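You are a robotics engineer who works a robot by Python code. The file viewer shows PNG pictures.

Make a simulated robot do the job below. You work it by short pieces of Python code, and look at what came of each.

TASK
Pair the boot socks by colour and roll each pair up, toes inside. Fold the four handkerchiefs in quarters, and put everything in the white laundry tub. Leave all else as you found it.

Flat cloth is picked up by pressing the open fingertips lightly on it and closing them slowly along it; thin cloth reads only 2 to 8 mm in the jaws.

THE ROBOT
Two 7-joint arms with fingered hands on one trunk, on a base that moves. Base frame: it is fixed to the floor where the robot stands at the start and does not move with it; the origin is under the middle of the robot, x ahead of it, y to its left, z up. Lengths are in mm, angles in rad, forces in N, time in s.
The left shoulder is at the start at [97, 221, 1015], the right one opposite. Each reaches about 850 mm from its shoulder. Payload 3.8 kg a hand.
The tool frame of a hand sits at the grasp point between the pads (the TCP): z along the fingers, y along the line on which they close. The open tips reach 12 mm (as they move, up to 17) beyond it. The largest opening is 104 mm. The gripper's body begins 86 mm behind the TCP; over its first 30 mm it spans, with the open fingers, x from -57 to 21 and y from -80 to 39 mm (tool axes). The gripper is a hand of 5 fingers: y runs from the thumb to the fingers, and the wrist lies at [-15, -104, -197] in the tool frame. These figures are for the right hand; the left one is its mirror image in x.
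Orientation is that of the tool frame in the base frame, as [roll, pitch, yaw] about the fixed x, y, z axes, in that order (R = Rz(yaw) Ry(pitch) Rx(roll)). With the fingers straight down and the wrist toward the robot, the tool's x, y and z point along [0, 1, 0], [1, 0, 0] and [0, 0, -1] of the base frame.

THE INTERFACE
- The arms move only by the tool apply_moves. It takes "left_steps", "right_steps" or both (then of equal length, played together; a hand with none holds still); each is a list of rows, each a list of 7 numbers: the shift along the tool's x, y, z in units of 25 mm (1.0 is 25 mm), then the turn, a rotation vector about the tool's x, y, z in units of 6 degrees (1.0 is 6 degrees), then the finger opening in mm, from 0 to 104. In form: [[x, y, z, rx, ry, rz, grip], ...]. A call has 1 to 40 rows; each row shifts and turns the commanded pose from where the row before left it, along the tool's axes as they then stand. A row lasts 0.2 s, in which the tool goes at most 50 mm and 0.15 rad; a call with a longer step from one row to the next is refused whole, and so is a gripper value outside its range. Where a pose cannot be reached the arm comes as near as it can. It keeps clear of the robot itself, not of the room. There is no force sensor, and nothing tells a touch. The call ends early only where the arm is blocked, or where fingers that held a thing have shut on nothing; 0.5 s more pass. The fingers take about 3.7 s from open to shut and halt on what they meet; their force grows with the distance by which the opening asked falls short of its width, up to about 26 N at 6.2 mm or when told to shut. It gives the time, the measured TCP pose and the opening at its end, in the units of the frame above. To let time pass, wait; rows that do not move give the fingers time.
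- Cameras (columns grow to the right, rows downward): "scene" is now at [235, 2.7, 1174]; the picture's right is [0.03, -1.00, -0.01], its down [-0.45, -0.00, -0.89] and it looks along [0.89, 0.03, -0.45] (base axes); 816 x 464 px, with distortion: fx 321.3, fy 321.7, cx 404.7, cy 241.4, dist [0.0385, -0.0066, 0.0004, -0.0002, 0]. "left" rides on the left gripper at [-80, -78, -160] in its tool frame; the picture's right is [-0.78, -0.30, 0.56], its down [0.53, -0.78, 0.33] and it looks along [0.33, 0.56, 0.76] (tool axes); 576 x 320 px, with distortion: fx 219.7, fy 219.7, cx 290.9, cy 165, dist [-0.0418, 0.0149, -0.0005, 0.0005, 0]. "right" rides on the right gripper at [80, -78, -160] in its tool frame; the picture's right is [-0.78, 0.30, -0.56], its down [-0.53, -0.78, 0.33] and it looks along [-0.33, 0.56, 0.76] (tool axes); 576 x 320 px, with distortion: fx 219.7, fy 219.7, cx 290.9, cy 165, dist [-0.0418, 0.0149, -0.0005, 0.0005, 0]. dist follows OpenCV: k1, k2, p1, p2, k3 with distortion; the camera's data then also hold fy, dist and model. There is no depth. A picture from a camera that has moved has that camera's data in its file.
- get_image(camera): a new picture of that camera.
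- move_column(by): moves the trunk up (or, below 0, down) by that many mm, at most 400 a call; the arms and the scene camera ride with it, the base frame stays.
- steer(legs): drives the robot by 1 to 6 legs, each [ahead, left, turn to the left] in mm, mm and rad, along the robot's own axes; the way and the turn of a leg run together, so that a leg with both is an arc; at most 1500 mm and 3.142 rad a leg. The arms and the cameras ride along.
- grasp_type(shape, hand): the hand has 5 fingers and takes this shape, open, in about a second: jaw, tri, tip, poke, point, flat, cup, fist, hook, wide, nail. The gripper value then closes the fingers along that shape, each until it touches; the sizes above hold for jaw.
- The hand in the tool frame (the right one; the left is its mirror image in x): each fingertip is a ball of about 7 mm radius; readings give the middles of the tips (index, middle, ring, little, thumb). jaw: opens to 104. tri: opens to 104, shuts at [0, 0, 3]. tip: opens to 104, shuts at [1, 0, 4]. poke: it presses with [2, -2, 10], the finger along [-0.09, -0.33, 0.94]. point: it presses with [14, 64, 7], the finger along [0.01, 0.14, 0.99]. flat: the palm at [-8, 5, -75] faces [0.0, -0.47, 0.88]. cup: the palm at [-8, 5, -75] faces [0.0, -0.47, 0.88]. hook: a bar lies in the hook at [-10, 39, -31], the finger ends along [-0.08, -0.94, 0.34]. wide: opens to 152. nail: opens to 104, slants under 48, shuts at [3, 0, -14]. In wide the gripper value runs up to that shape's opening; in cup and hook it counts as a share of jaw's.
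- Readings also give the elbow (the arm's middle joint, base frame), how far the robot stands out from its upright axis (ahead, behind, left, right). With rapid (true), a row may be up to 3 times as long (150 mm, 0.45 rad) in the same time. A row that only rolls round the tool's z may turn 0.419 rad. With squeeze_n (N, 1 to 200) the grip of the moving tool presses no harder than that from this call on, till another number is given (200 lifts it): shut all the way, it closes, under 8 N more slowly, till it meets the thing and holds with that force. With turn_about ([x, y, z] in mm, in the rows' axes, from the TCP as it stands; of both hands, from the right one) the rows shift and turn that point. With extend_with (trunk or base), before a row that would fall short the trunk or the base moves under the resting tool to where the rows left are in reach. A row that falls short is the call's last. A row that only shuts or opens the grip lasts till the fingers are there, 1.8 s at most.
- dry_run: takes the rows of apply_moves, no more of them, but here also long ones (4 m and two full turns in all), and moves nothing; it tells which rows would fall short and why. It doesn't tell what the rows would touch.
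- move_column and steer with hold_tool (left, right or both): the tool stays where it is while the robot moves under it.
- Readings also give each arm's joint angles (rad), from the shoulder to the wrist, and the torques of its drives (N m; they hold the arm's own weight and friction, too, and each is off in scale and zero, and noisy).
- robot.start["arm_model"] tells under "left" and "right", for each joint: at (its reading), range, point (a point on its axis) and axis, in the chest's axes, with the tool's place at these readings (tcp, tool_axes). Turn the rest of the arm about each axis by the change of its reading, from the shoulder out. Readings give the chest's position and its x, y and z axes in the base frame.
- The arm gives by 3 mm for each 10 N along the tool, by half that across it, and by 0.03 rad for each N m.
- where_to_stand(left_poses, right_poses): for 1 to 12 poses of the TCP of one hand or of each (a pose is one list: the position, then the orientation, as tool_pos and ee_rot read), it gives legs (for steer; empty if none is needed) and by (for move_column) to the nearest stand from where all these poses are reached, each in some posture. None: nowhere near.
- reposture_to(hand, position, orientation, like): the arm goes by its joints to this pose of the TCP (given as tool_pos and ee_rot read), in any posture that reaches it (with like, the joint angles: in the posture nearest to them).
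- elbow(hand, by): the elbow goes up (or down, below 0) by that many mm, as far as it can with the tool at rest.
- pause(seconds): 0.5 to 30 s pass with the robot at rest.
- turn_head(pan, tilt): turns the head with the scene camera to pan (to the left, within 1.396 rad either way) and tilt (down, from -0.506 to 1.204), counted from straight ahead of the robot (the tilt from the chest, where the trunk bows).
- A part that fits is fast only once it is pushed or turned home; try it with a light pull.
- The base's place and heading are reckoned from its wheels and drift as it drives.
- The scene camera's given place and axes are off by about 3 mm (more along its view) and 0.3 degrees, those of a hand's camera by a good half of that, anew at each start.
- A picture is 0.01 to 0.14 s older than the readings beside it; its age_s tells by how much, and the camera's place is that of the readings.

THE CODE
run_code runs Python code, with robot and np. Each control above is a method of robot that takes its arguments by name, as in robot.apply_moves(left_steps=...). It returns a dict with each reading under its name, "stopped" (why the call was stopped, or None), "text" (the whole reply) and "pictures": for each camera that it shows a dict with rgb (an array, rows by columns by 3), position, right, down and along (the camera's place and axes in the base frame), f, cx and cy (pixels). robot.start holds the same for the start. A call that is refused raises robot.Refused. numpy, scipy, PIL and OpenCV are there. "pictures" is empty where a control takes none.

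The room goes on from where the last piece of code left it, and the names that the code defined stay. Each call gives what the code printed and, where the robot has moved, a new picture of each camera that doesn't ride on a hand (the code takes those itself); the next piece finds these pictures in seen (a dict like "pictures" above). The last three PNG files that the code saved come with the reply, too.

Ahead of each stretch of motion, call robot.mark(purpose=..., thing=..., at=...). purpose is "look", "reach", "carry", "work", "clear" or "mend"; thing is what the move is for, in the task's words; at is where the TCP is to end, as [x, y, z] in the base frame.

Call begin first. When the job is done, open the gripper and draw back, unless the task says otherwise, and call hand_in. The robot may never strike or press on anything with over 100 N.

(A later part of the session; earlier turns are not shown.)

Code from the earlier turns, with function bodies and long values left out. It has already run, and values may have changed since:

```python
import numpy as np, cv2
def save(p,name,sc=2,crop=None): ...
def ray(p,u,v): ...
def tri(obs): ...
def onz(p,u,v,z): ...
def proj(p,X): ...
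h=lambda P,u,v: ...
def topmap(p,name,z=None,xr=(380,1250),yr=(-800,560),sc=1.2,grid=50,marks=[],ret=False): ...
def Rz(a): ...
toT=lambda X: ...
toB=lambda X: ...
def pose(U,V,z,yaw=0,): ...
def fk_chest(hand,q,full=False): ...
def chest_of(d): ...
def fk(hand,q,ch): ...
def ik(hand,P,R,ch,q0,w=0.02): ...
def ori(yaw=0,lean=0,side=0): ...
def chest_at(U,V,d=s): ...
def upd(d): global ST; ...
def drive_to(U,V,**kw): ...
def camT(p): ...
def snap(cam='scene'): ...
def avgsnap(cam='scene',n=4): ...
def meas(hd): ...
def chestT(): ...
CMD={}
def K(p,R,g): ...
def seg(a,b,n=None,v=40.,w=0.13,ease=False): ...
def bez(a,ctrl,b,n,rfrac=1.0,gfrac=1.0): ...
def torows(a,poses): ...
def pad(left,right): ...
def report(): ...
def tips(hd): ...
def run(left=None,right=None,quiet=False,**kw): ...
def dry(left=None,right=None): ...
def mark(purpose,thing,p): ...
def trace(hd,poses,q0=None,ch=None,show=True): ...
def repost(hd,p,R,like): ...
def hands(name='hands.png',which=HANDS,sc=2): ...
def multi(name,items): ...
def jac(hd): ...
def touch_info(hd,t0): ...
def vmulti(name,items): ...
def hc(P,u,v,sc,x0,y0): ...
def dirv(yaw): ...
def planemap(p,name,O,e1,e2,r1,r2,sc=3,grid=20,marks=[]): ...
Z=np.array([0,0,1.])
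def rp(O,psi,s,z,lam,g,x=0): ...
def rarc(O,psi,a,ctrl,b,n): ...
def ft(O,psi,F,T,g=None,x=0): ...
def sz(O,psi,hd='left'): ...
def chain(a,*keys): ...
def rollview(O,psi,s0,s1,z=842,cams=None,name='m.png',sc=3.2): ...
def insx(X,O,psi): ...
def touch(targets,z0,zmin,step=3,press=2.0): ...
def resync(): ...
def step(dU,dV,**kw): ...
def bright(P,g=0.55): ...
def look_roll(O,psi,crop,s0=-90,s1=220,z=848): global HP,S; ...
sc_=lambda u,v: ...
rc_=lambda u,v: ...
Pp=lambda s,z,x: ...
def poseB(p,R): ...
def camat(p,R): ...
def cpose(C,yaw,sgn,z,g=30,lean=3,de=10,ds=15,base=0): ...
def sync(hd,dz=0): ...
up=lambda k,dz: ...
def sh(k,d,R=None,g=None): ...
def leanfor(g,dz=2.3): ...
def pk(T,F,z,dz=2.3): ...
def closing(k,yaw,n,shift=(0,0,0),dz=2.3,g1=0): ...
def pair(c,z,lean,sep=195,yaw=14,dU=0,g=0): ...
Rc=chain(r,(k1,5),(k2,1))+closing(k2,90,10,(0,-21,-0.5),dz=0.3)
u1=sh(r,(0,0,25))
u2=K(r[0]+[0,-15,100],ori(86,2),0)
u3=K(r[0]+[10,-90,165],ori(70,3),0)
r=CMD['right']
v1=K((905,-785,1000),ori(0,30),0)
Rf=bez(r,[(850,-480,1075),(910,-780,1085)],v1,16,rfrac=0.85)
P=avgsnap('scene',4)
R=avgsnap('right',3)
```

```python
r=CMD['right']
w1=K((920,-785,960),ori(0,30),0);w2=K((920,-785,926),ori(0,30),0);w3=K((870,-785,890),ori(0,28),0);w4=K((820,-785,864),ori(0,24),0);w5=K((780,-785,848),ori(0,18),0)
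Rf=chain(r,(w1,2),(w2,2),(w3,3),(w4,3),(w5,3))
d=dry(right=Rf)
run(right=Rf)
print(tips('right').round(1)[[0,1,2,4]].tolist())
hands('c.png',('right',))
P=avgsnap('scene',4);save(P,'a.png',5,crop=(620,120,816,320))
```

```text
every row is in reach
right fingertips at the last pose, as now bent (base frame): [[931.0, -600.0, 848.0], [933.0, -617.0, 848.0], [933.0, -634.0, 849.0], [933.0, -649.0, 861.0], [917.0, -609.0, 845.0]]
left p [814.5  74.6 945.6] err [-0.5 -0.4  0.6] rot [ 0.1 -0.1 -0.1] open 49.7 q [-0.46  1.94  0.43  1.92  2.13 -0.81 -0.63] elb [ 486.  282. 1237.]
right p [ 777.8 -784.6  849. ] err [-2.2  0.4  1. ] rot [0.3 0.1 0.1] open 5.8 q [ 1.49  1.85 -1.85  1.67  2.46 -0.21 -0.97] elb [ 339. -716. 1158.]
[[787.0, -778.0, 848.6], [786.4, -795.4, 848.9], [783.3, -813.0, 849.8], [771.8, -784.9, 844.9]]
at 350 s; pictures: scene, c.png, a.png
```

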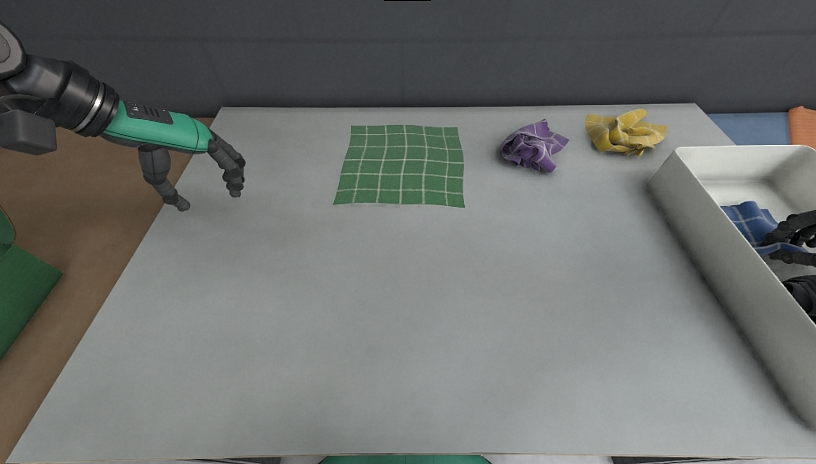

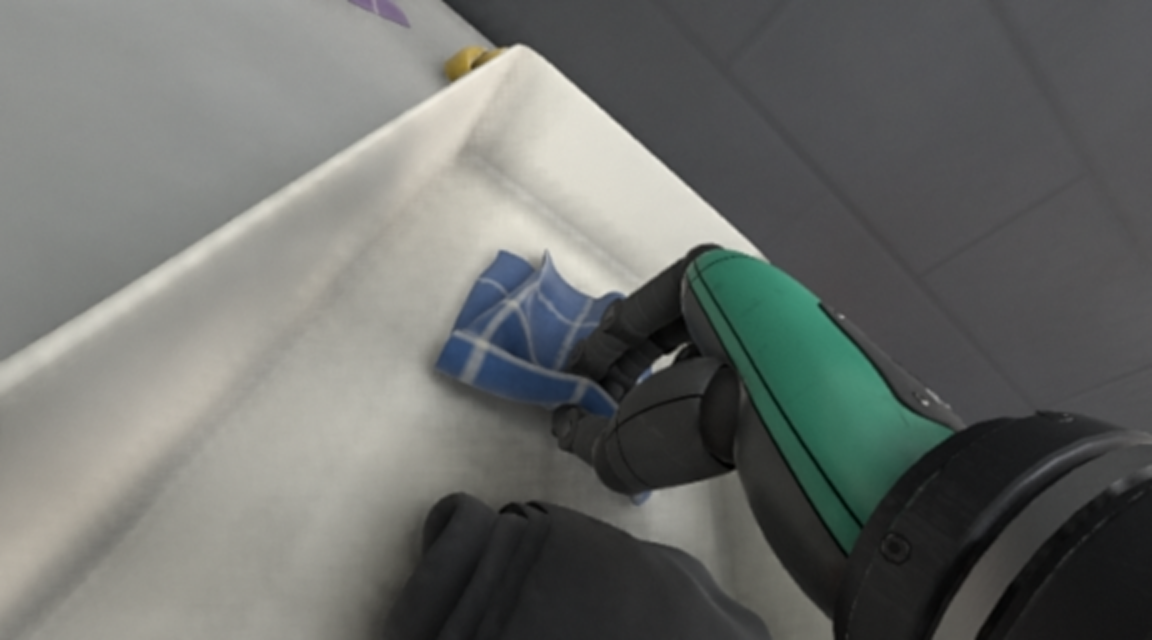

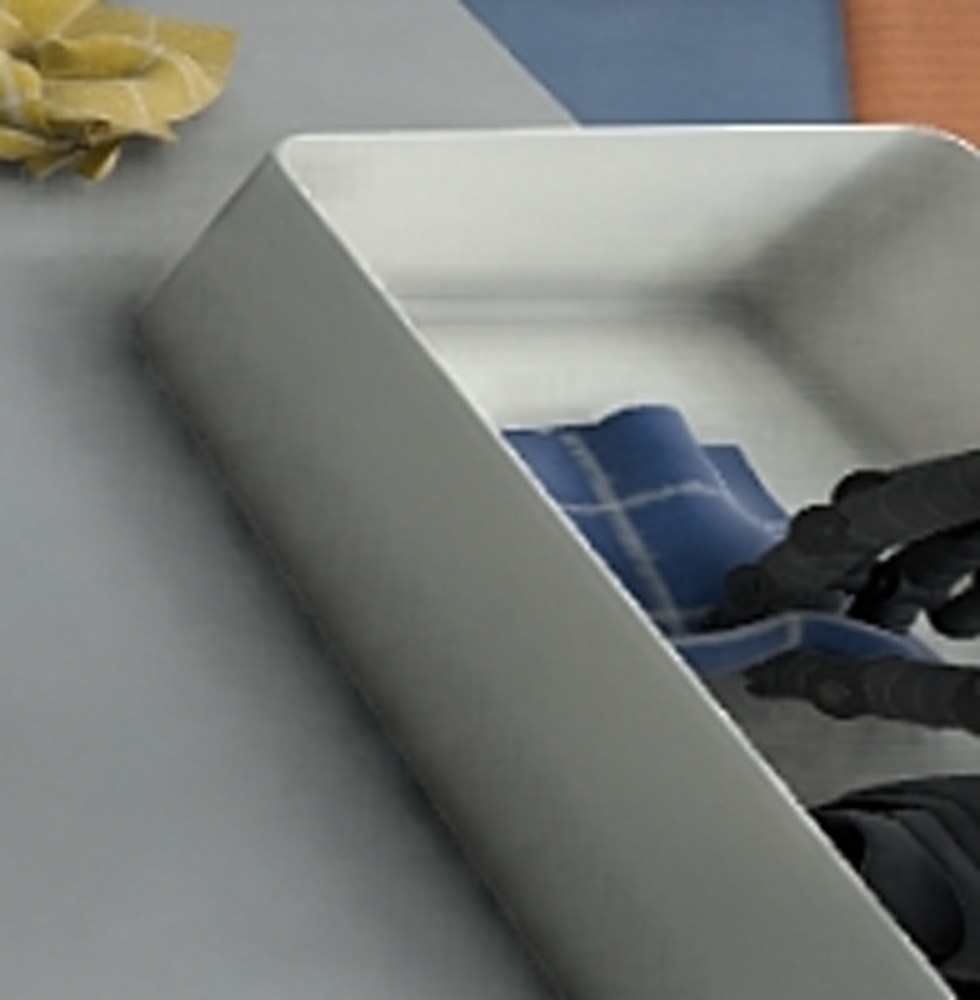

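```python
r=CMD['right']
x1=K((772,-785,847),ori(0,2),26);x2=K((765,-785,850),ori(0,-10),26);x3=K((775,-785,900),ori(0,-8),40);x4=K((800,-770,975),ori(0,-5),50)
mark('clear','blue handkerchief',x4[0])
run(right=chain(r,(x1,5),(x2,2),(x3,2),(x4,2)))
hands('c.png',('right',))
R=avgsnap('right',4);topmap(bright(R,0.75),'b.png',z=838,xr=(700,960),yr=(-900,-680),sc=3.5,grid=20)
P=avgsnap('scene',4);save(P,'a.png',5,crop=(620,120,816,320))
```

```text
left p [814.5  74.8 945.5] err [-0.5 -0.2  0.5] rot [ 0.2  0.  -0.1] open 49.7 q [-0.46  1.94  0.43  1.92  2.13 -0.81 -0.63] elb [ 486.  282. 1237.]
right p [ 798.  -770.1  975.8] err [-2.  -0.1  0.8] rot [ 0.1  0.4 -0.3] open 47.2 q [ 1.15  1.7  -1.    1.57  1.7  -1.04 -0.12] elb [ 390. -720. 1174.]
at 352 s; pictures: scene, c.png, b.png, a.png
```

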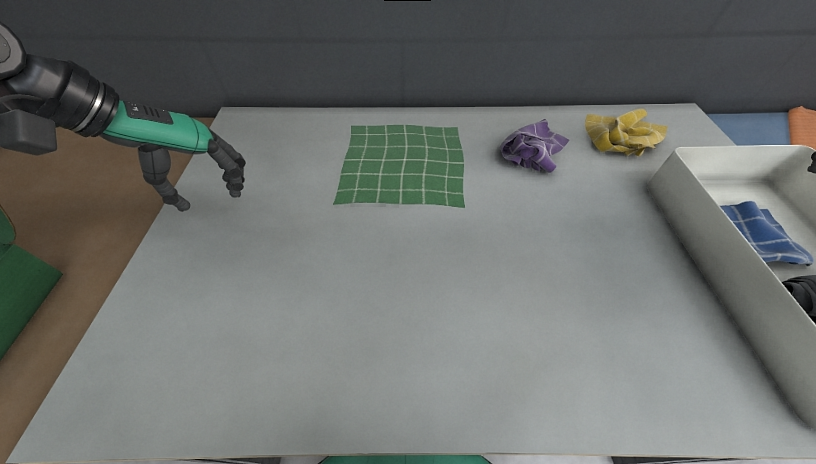

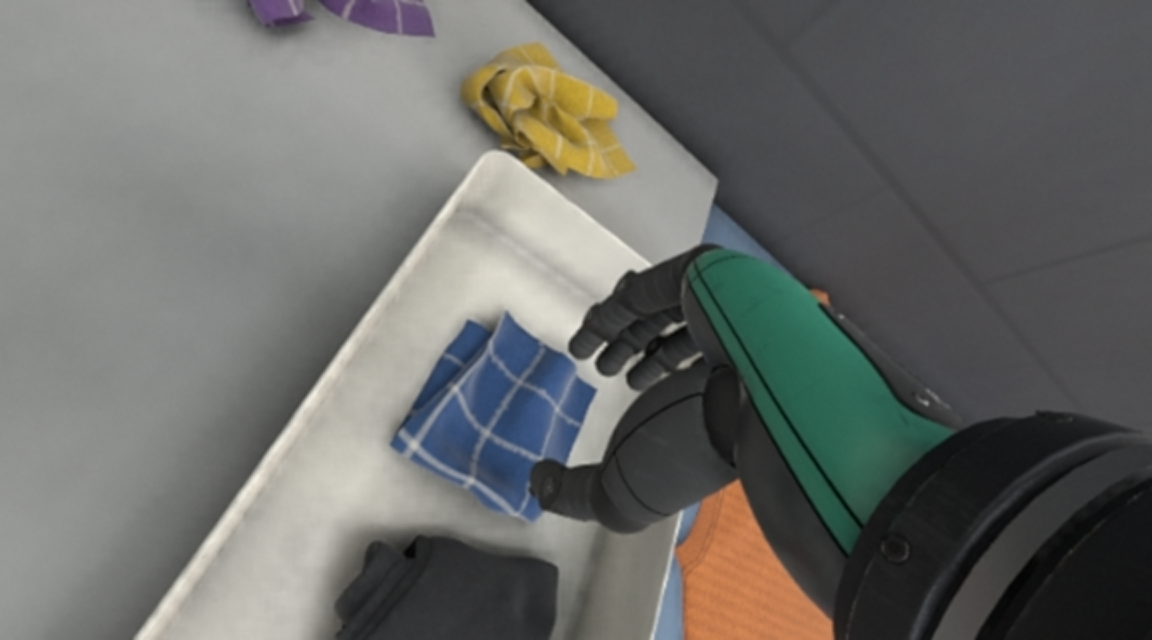

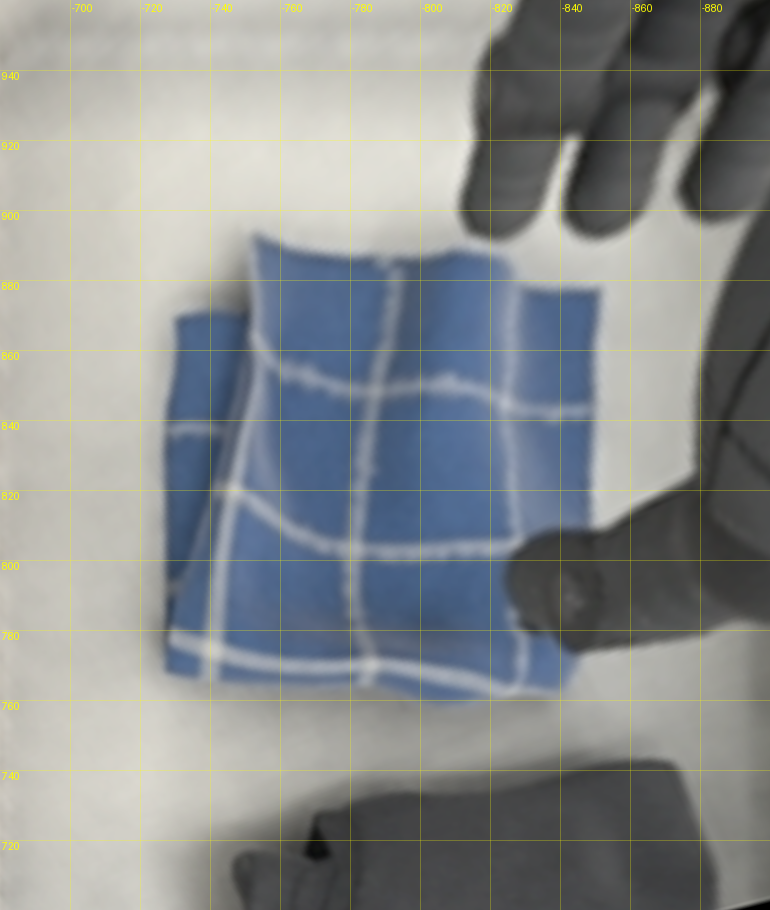

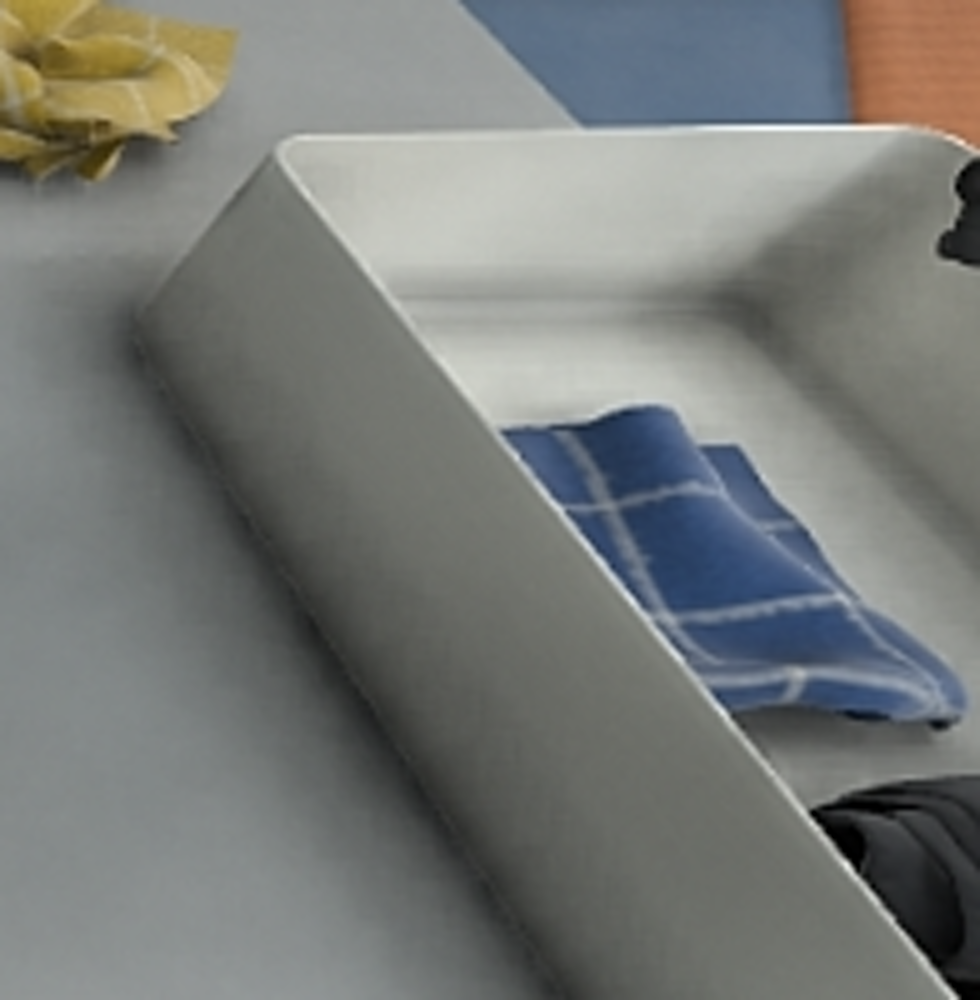

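```python
l=CMD['left'];r=CMD['right']
pl,yl=pk((1001,-97),(1077,-116),838,dz=0.3);pr,yr=pk((991,-316),(1067,-299),833,dz=0.3)
Rf=bez(r,[(850,-620,1000),(1020,-330,960)],up(pr,24),13)
Lf=[l]*4+bez(l,[(1020,-80,950)],up(pl,24),9)
d=dry(Lf,Rf)
mark('reach','green handkerchief',pr[0])
run(Lf,Rf)
L=avgsnap('left',4);R=avgsnap('right',4)
tl=tips('left');tr=tips('right')
topmap(L,'a.png',z=831,xr=(890,1180),yr=(-260,-50),sc=3.5,grid=20,marks=tl)
topmap(R,'b.png',z=827,xr=(890,1180),yr=(-360,-150),sc=3.5,grid=20,marks=tr)
```

```text
left hand would fall short: row 11, 12, 13 (row 11: joint 1, 2 at its end (1 is at the shoulder); short by 5.0 mm and 0.017 rad; another posture of the arm reaches the last pose; with extend_with the robot looks for a place from which the rows are in reach)
left fingertips at the last pose, as now bent (base frame): [[1070.0, 102.0, 859.0], [1071.0, 119.0, 859.0], [1073.0, 135.0, 863.0], [1075.0, 151.0, 875.0], [1006.0, 111.0, 860.0]]
right fingertips at the last pose, as now bent (base frame): [[1097.0, -71.0, 853.0], [1104.0, -86.0, 854.0], [1111.0, -102.0, 857.0], [1120.0, -114.0, 870.0], [1040.0, -103.0, 855.0]]
left p [999.8 -71.8 914. ] err [-39.2  34.7  52. ] rot [ 0.8  0.7 -9.9] open 59.4 q [-1.15  2.56  1.    1.36  1.65 -0.64  0.4 ] elb [ 648.  153. 1211.]
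right p [1001.5 -358.7  917.3] err [-27.5 -51.2  60.3] rot [ 0.1  1.  -2.3] open 61.9 q [ 1.36  0.63 -1.18  1.4   0.95 -1.15  0.56] elb [ 634. -578. 1081.]
at 355 s; pictures: scene, a.png, b.png
```

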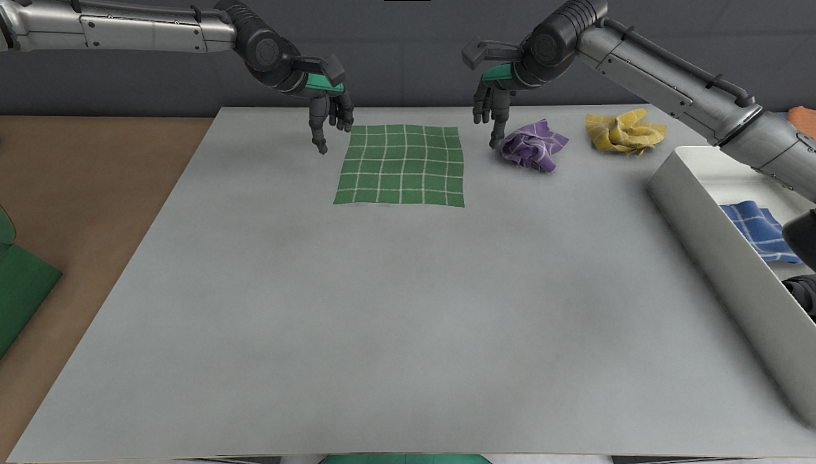

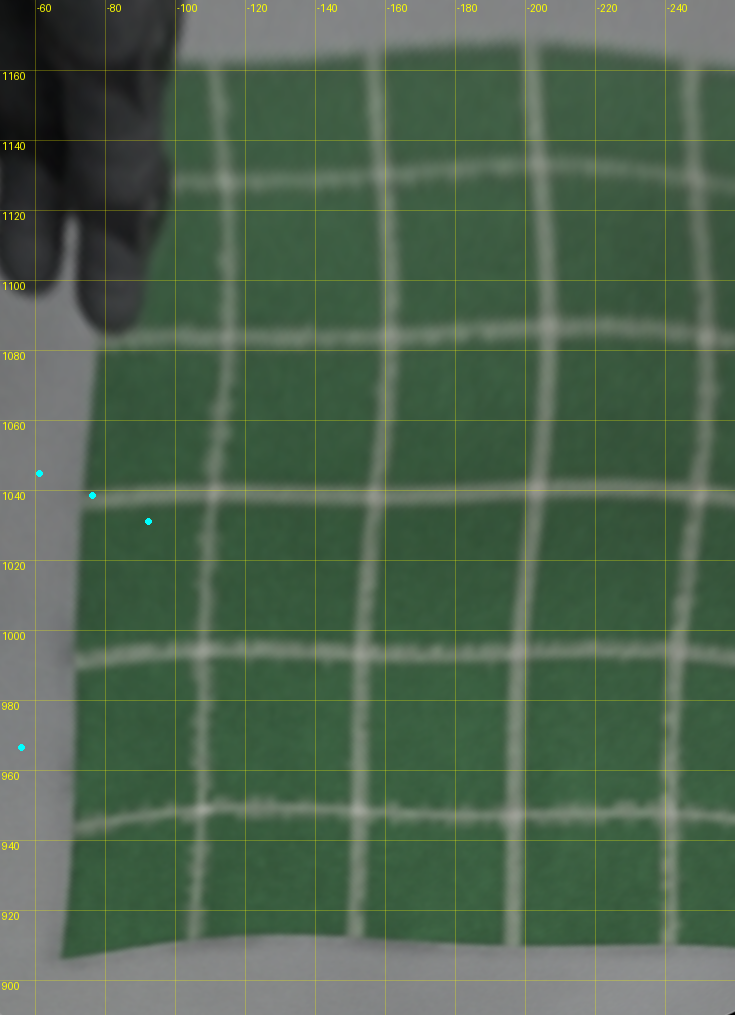

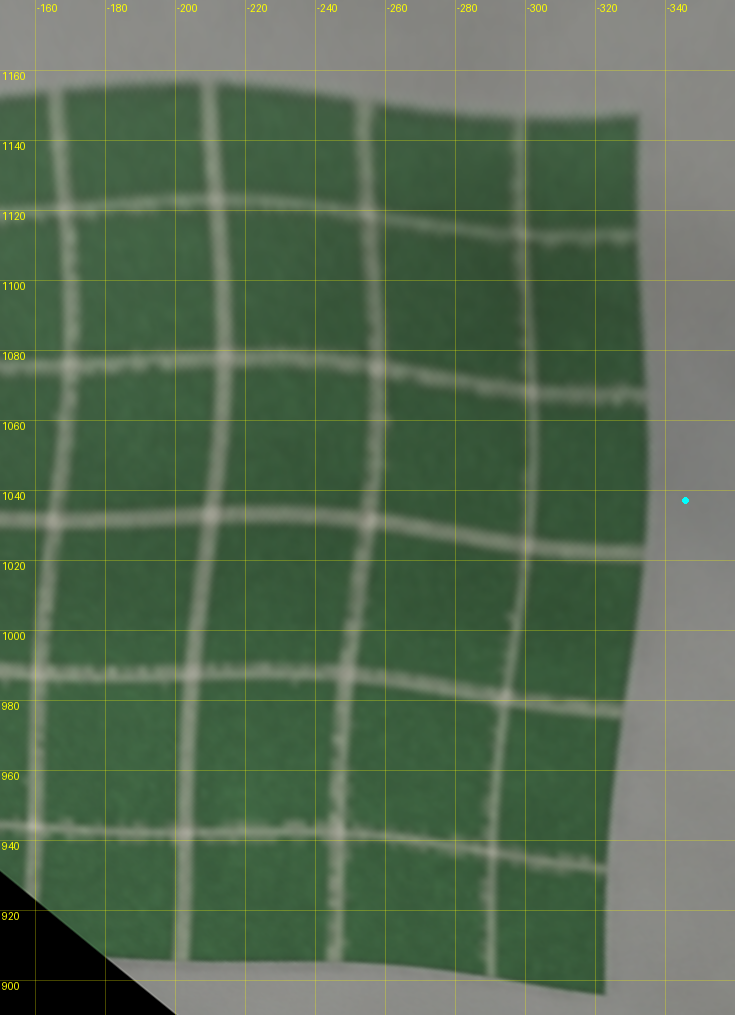

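```python
sync('left',0);sync('right',-1)
CMD['left']=K(CMD['left'][0],CMD['left'][1],59.4);CMD['right']=K(CMD['right'][0],CMD['right'][1],61.9)
pl,yl=pk((1000,-90),(1076,-109),838,dz=0.3);pr,yr=pk((985,-311),(1061,-294),833,dz=0.3)
like=trace('left',[up(pl,80)],q0=[1.36,0.5,-1.18,1.3,0.95,-1.15,0.56])[0][0]
mark('mend','green handkerchief',up(pl,80)[0])
try:
    d=repost('left',up(pl,80)[0],pl[1],like); report()
except robot.Refused as e: print('refused',e)
```

```text
[1038. -100.  918.] e 0 0 q [ 1.41  0.45 -1.18  1.17  0.95 -1.1   0.45] margin 0.85 elbow [ 662.  116. 1084.]
left p [1038.4  -99.   917.5] err [ 0.4  0.5 -0.5] rot [-0.2  0.2 -0.2] open 59.4 q [ 1.38  0.44 -1.12  1.17  0.92 -1.12  0.43] elb [ 661.  113. 1078.]
right p [1002.  -358.5  917. ] err [0.6 0.2 0.7] rot [0. 0. 0.] open 61.9 q [ 1.36  0.63 -1.18  1.4   0.95 -1.15  0.56] elb [ 634. -578. 1081.]
at 360 s; pictures: scene
```

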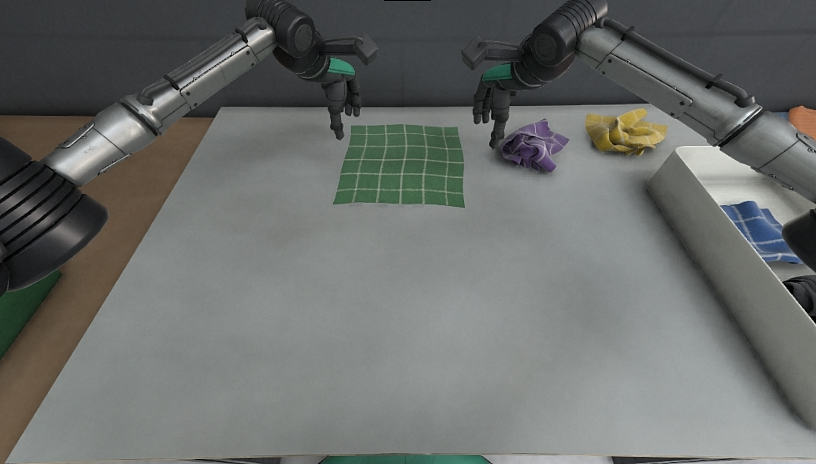

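```python
def go(left=None,right=None,**kw):
    Lp,Rp=pad(left,right);a={}
    for hd,Pz in(('left',Lp),('right',Rp)):
        if Pz:a[hd+'_steps']=torows(CMD[hd],Pz[:40])
    d=robot.dry_run(**a)
    if 'every row is in reach' not in d['text']:
        print('NOT RUN:',d['text'][:600]);return None
    return run(left,right,**kw)
def tp(hd): return tips(hd).round(1)[[0,1,4]].tolist()
L=avgsnap('left',4)
topmap(L,'a.png',z=831,xr=(890,1180),yr=(-260,-50),sc=3,grid=20,marks=tips('left'))
```

```text
at 360 s; pictures: a.png
```

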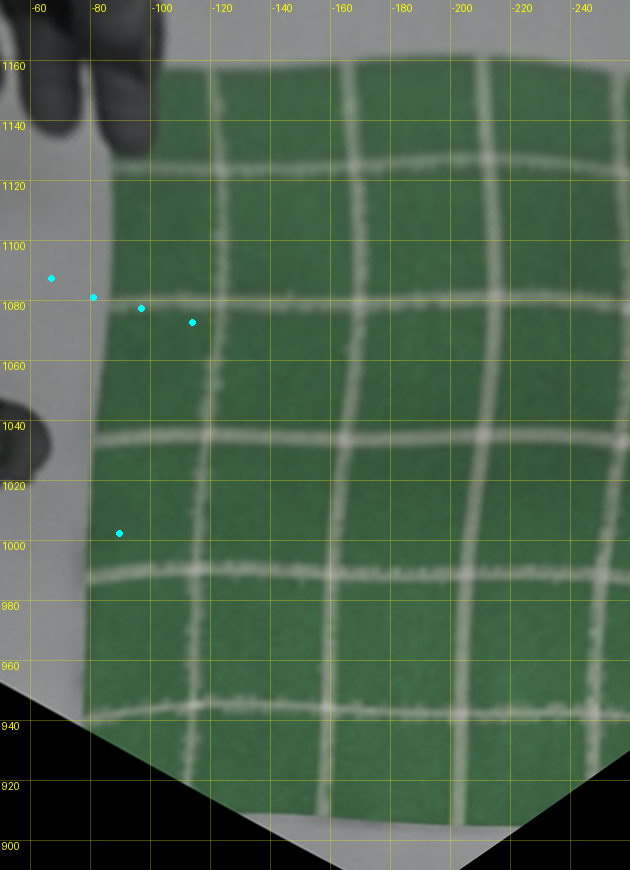

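```python
l=CMD['left'];r=CMD['right']
pl,yl=pk((995,-98),(1071,-117),838.5,dz=0.3);pr,yr=pk((984.5,-311),(1060.5,-294),834,dz=0.3)
mark('reach','green handkerchief',pr[0])
go(bez(l,[pl[0]+Z*50],up(pl,10),4)+chain(up(pl,10),(pl,2)),bez(r,[pr[0]+Z*55],up(pr,10),4)+chain(up(pr,10),(pr,2)))
print(tp('left'),tp('right'))
```

```text
left p [1033.3 -107.8  842.7] err [ 0.3 -0.3  4.2] rot [-0.3 -0.2 -0.1] open 63.0 q [ 1.26  0.41 -1.15  1.12  0.84 -0.99  0.46] elb [ 654.  105. 1046.]
right p [1022.3 -302.1  837.4] err [-0.2  0.4  3.4] rot [0.1 0.  0.2] open 63.7 q [ 1.28  0.42 -1.22  1.16  0.84 -0.98  0.55] elb [ 650. -522. 1049.]
[[1068.5, -123.3, 839.5], [1072.6, -106.2, 838.9], [995.1, -99.1, 839.4]] [[1057.9, -287.8, 833.2], [1062.2, -304.2, 832.9], [984.6, -310.1, 833.4]]
at 362 s; pictures: scene
```

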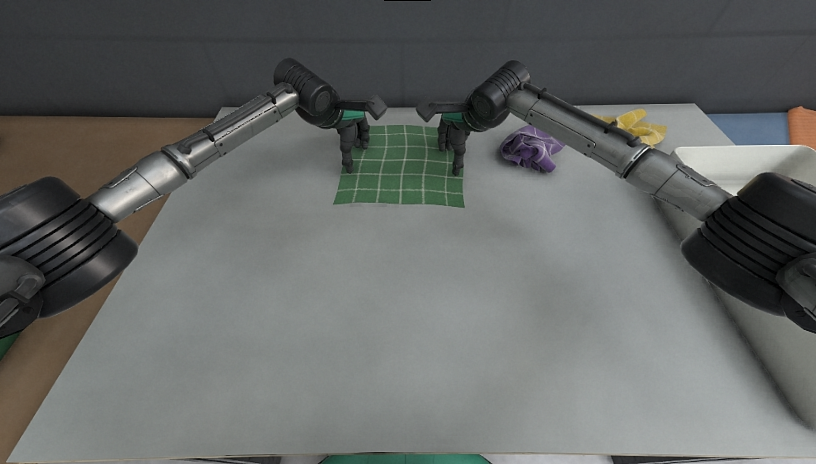

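```python
def closing2(k,yaw,n,dz0,dz1,shift=(0,0,0),g1=0):
    out=[]
    for i in range(1,n+1):
        t=i/n;g=k[2]+(g1-k[2])*t
        out.append(K(k[0]+np.array(shift,float)*t,ori(yaw,leanfor(max(g,6),dz0+(dz1-dz0)*t)),g))
    return out
l=CMD['left'];r=CMD['right']
Lc=closing2(l,yl,5,0.5,1.2,(0,-2.5,-0.5),g1=36);Rc=closing2(r,yr,5,0.5,1.2,(0,2.5,-1),g1=36)
run(Lc,Rc);print(tp('left'),tp('right'))
P=avgsnap('scene',4);topmap(P,'b.png',z=829,xr=(880,1190),yr=(-360,-50),sc=3,grid=20)
hands('c.png')
```

```text
left p [1032.  -109.9  841.9] err [-1.   0.1  3.9] rot [-0.2 -0.3 -0.3] open 31.7 q [ 1.25  0.42 -1.15  1.14  0.82 -0.97  0.48] elb [ 651.  107. 1043.]
right p [1022.  -299.7  837.1] err [-0.5  0.3  4.1] rot [-0.1  0.1  0.2] open 36.7 q [ 1.29  0.43 -1.25  1.18  0.83 -0.96  0.57] elb [ 650. -524. 1051.]
[[1049.7, -121.5, 839.7], [1056.5, -105.0, 839.7], [1015.5, -105.6, 839.8]] [[1042.0, -288.9, 833.7], [1050.9, -304.3, 835.1], [1000.1, -304.6, 835.1]]
at 364 s; pictures: scene, b.png, c.png
```

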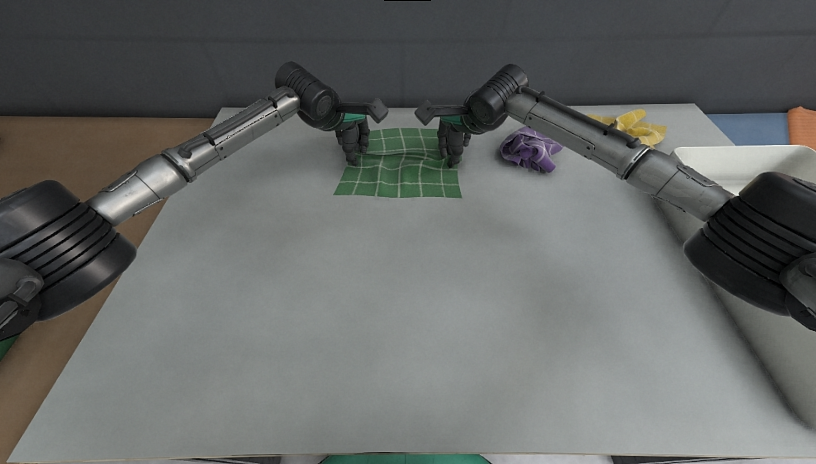

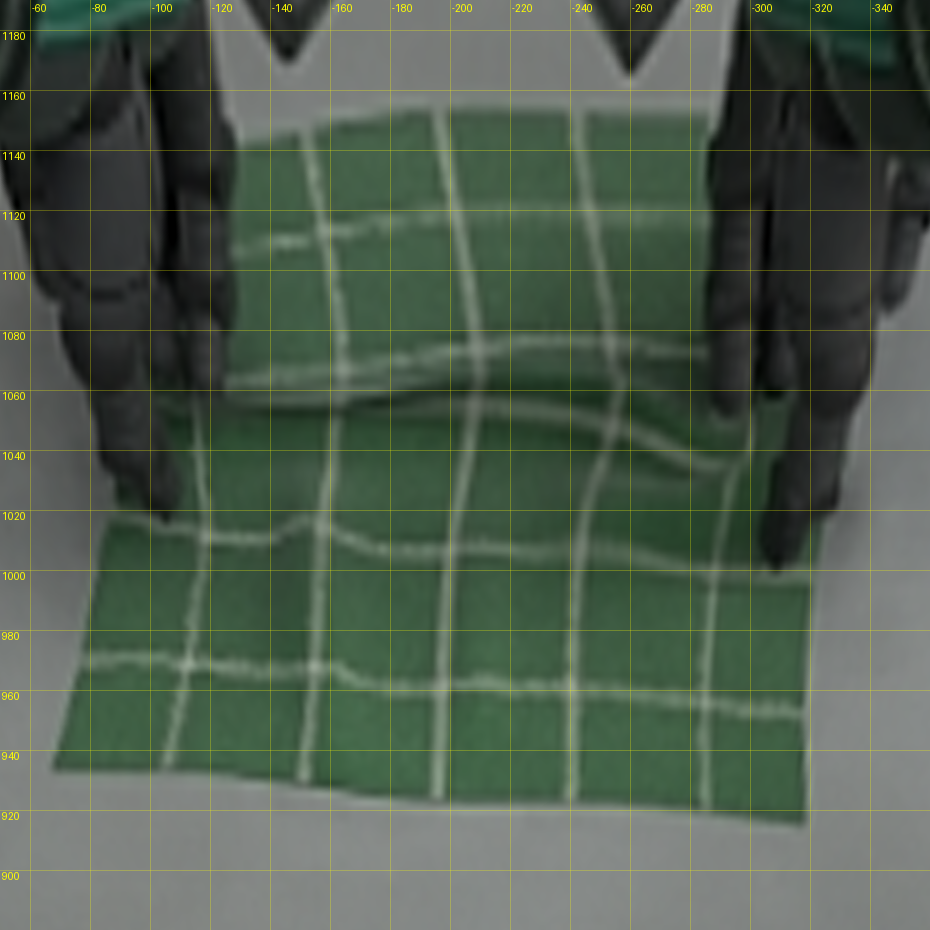

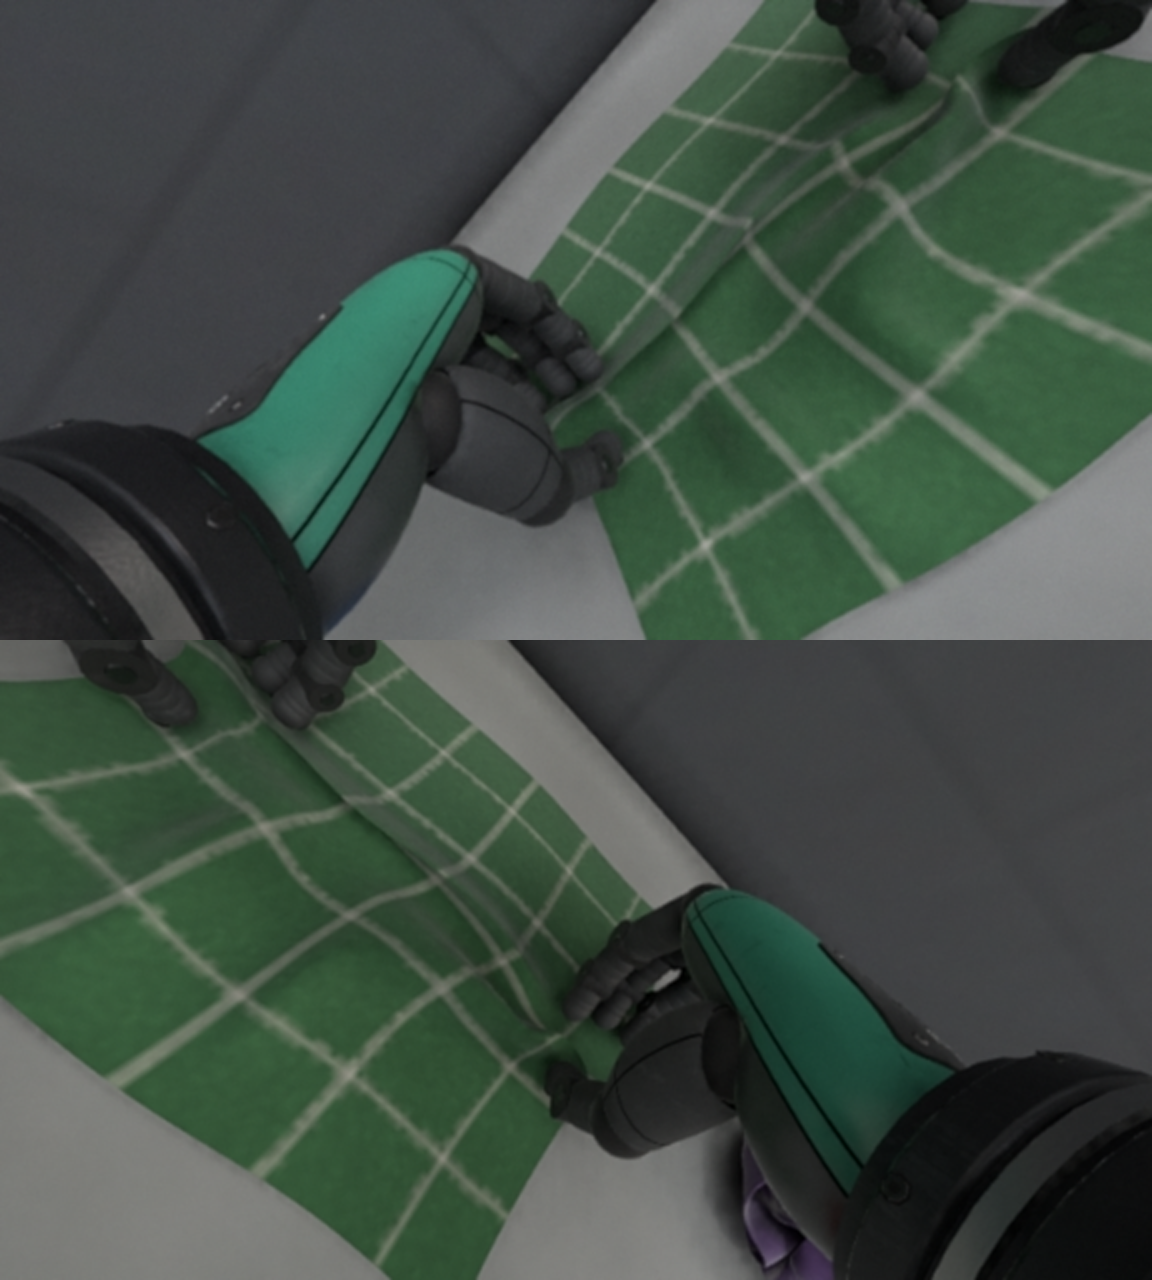

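```python
l=CMD['left'];r=CMD['right']
k1,y1=pk((999,-306),(1066,-291),835,dz=3.5)
k2,_=pk((999,-306),(1066,-291),833,dz=-1.3)
Rc=chain(r,(k1,4),(k2,1))+closing2(k2,y1,10,-1.3,0.3,np.r_[(-17*dirv(y1))[:2]+[0,3],-0.5])
Lc=[l]*8+closing2(l,yl,7,1.0,1.0,(0,-2,-0.5))
run(Lc+Lc[-1:]*2,Rc+Rc[-1:]*2);print(tp('left'),tp('right'))
P=avgsnap('scene',4);topmap(P,'b.png',z=829,xr=(880,1190),yr=(-360,-50),sc=3,grid=20)
hands('c.png')
```

```text
left p [1032.9 -113.3  841.4] err [-0.1 -1.3  3.9] rot [-0.1 -0.3 -0.1] open 11.9 q [ 1.24  0.42 -1.16  1.16  0.78 -0.96  0.51] elb [ 650.  107. 1041.]
right p [1016.4 -298.6  837.7] err [0.5 0.7 5.2] rot [0.1 0.1 0.3] open 0.0 q [ 1.28  0.44 -1.24  1.2   0.83 -0.98  0.58] elb [ 648. -527. 1050.]
[[1041.4, -121.6, 838.4], [1048.2, -105.9, 839.7], [1027.6, -113.0, 840.9]] [[1016.6, -292.6, 833.8], [1021.3, -309.0, 834.1], [1003.6, -301.5, 835.0]]
at 368 s; pictures: scene, b.png, c.png
```

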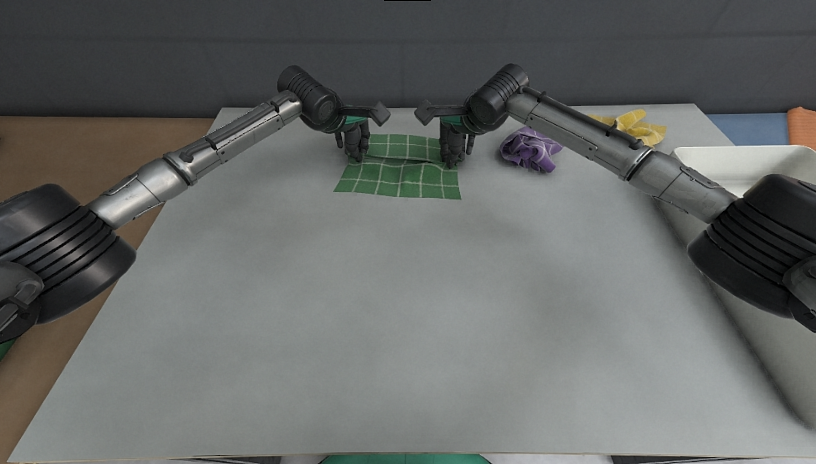

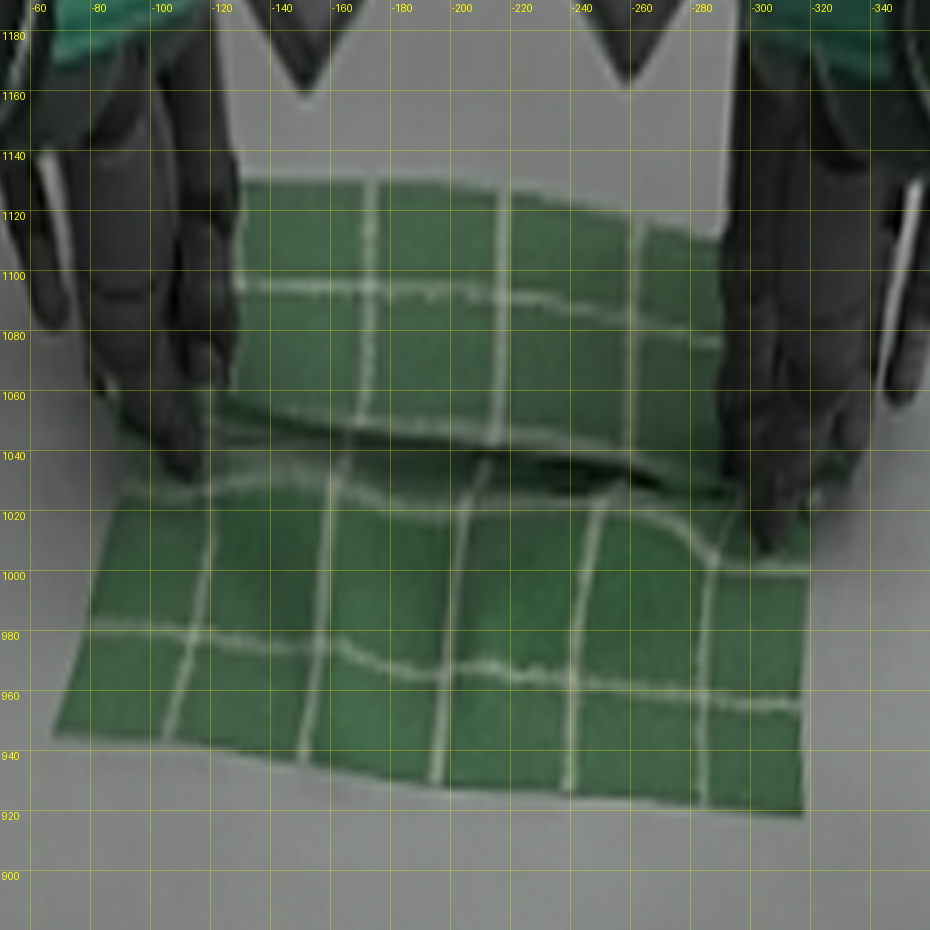

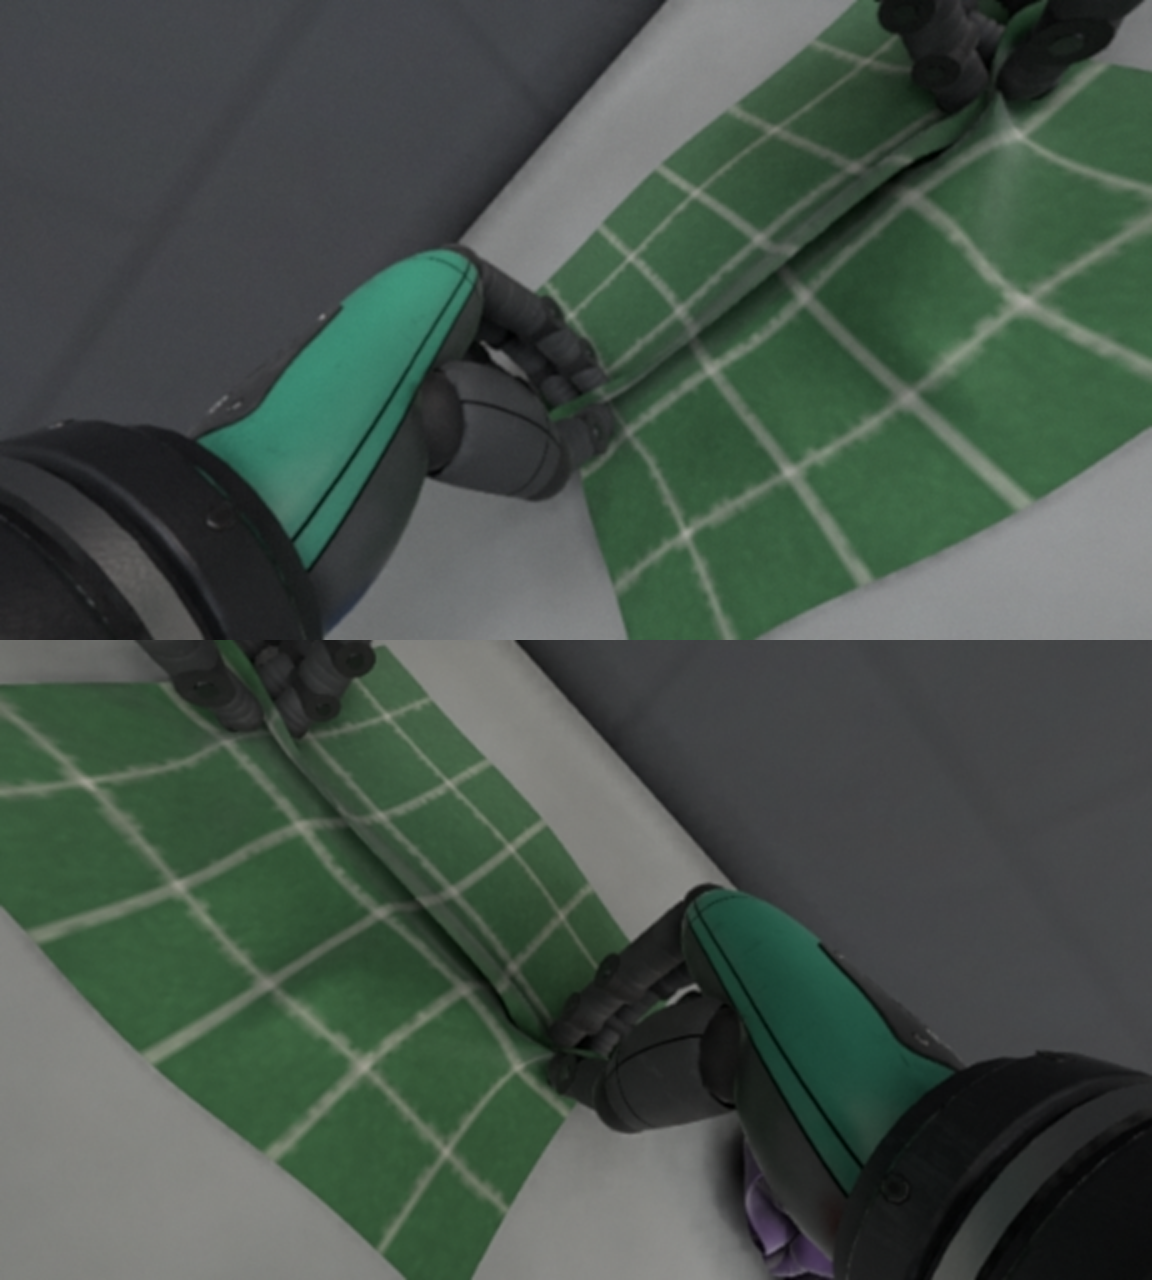

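```python
l=CMD['left'];r=CMD['right']
def pair(c,z,lean,sep=195,yaw=14,dU=0,g=0):
    return K((c[0]-dU,c[1]+sep/2,z+4),ori(-yaw,lean),g),K((c[0]+dU,c[1]-sep/2,z),ori(yaw,lean),g)
a1=pair((1024,-206),858,3,188,14,-8); a2=pair((1012,-206),920,5,192,14,-3); a3=pair((985,-206),972,10,193)
mark('work','green handkerchief',(830,-302,843))
go(chain(l,(a1[0],2),(a2[0],3),(a3[0],3)),chain(r,(a1[1],2),(a2[1],3),(a3[1],3)))
hands('c.png')
P=avgsnap('scene',3);save(P,'a.png',4,crop=(280,40,540,220))
```

```text
left p [ 984.9 -110.5  976.4] err [-0.1 -1.   0.4] rot [-0.1  0.  -0. ] open 7.6 q [ 1.32  0.64 -1.07  1.64  0.78 -1.18  0.68] elb [ 633.  167. 1074.]
right p [ 984.9 -301.3  972.7] err [-0.1  1.2  0.7] rot [-0.1 -0.1  0.2] open 0.0 q [ 1.37  0.64 -1.16  1.63  0.8  -1.14  0.71] elb [ 632. -583. 1084.]
at 371 s; pictures: scene, c.png, a.png
```

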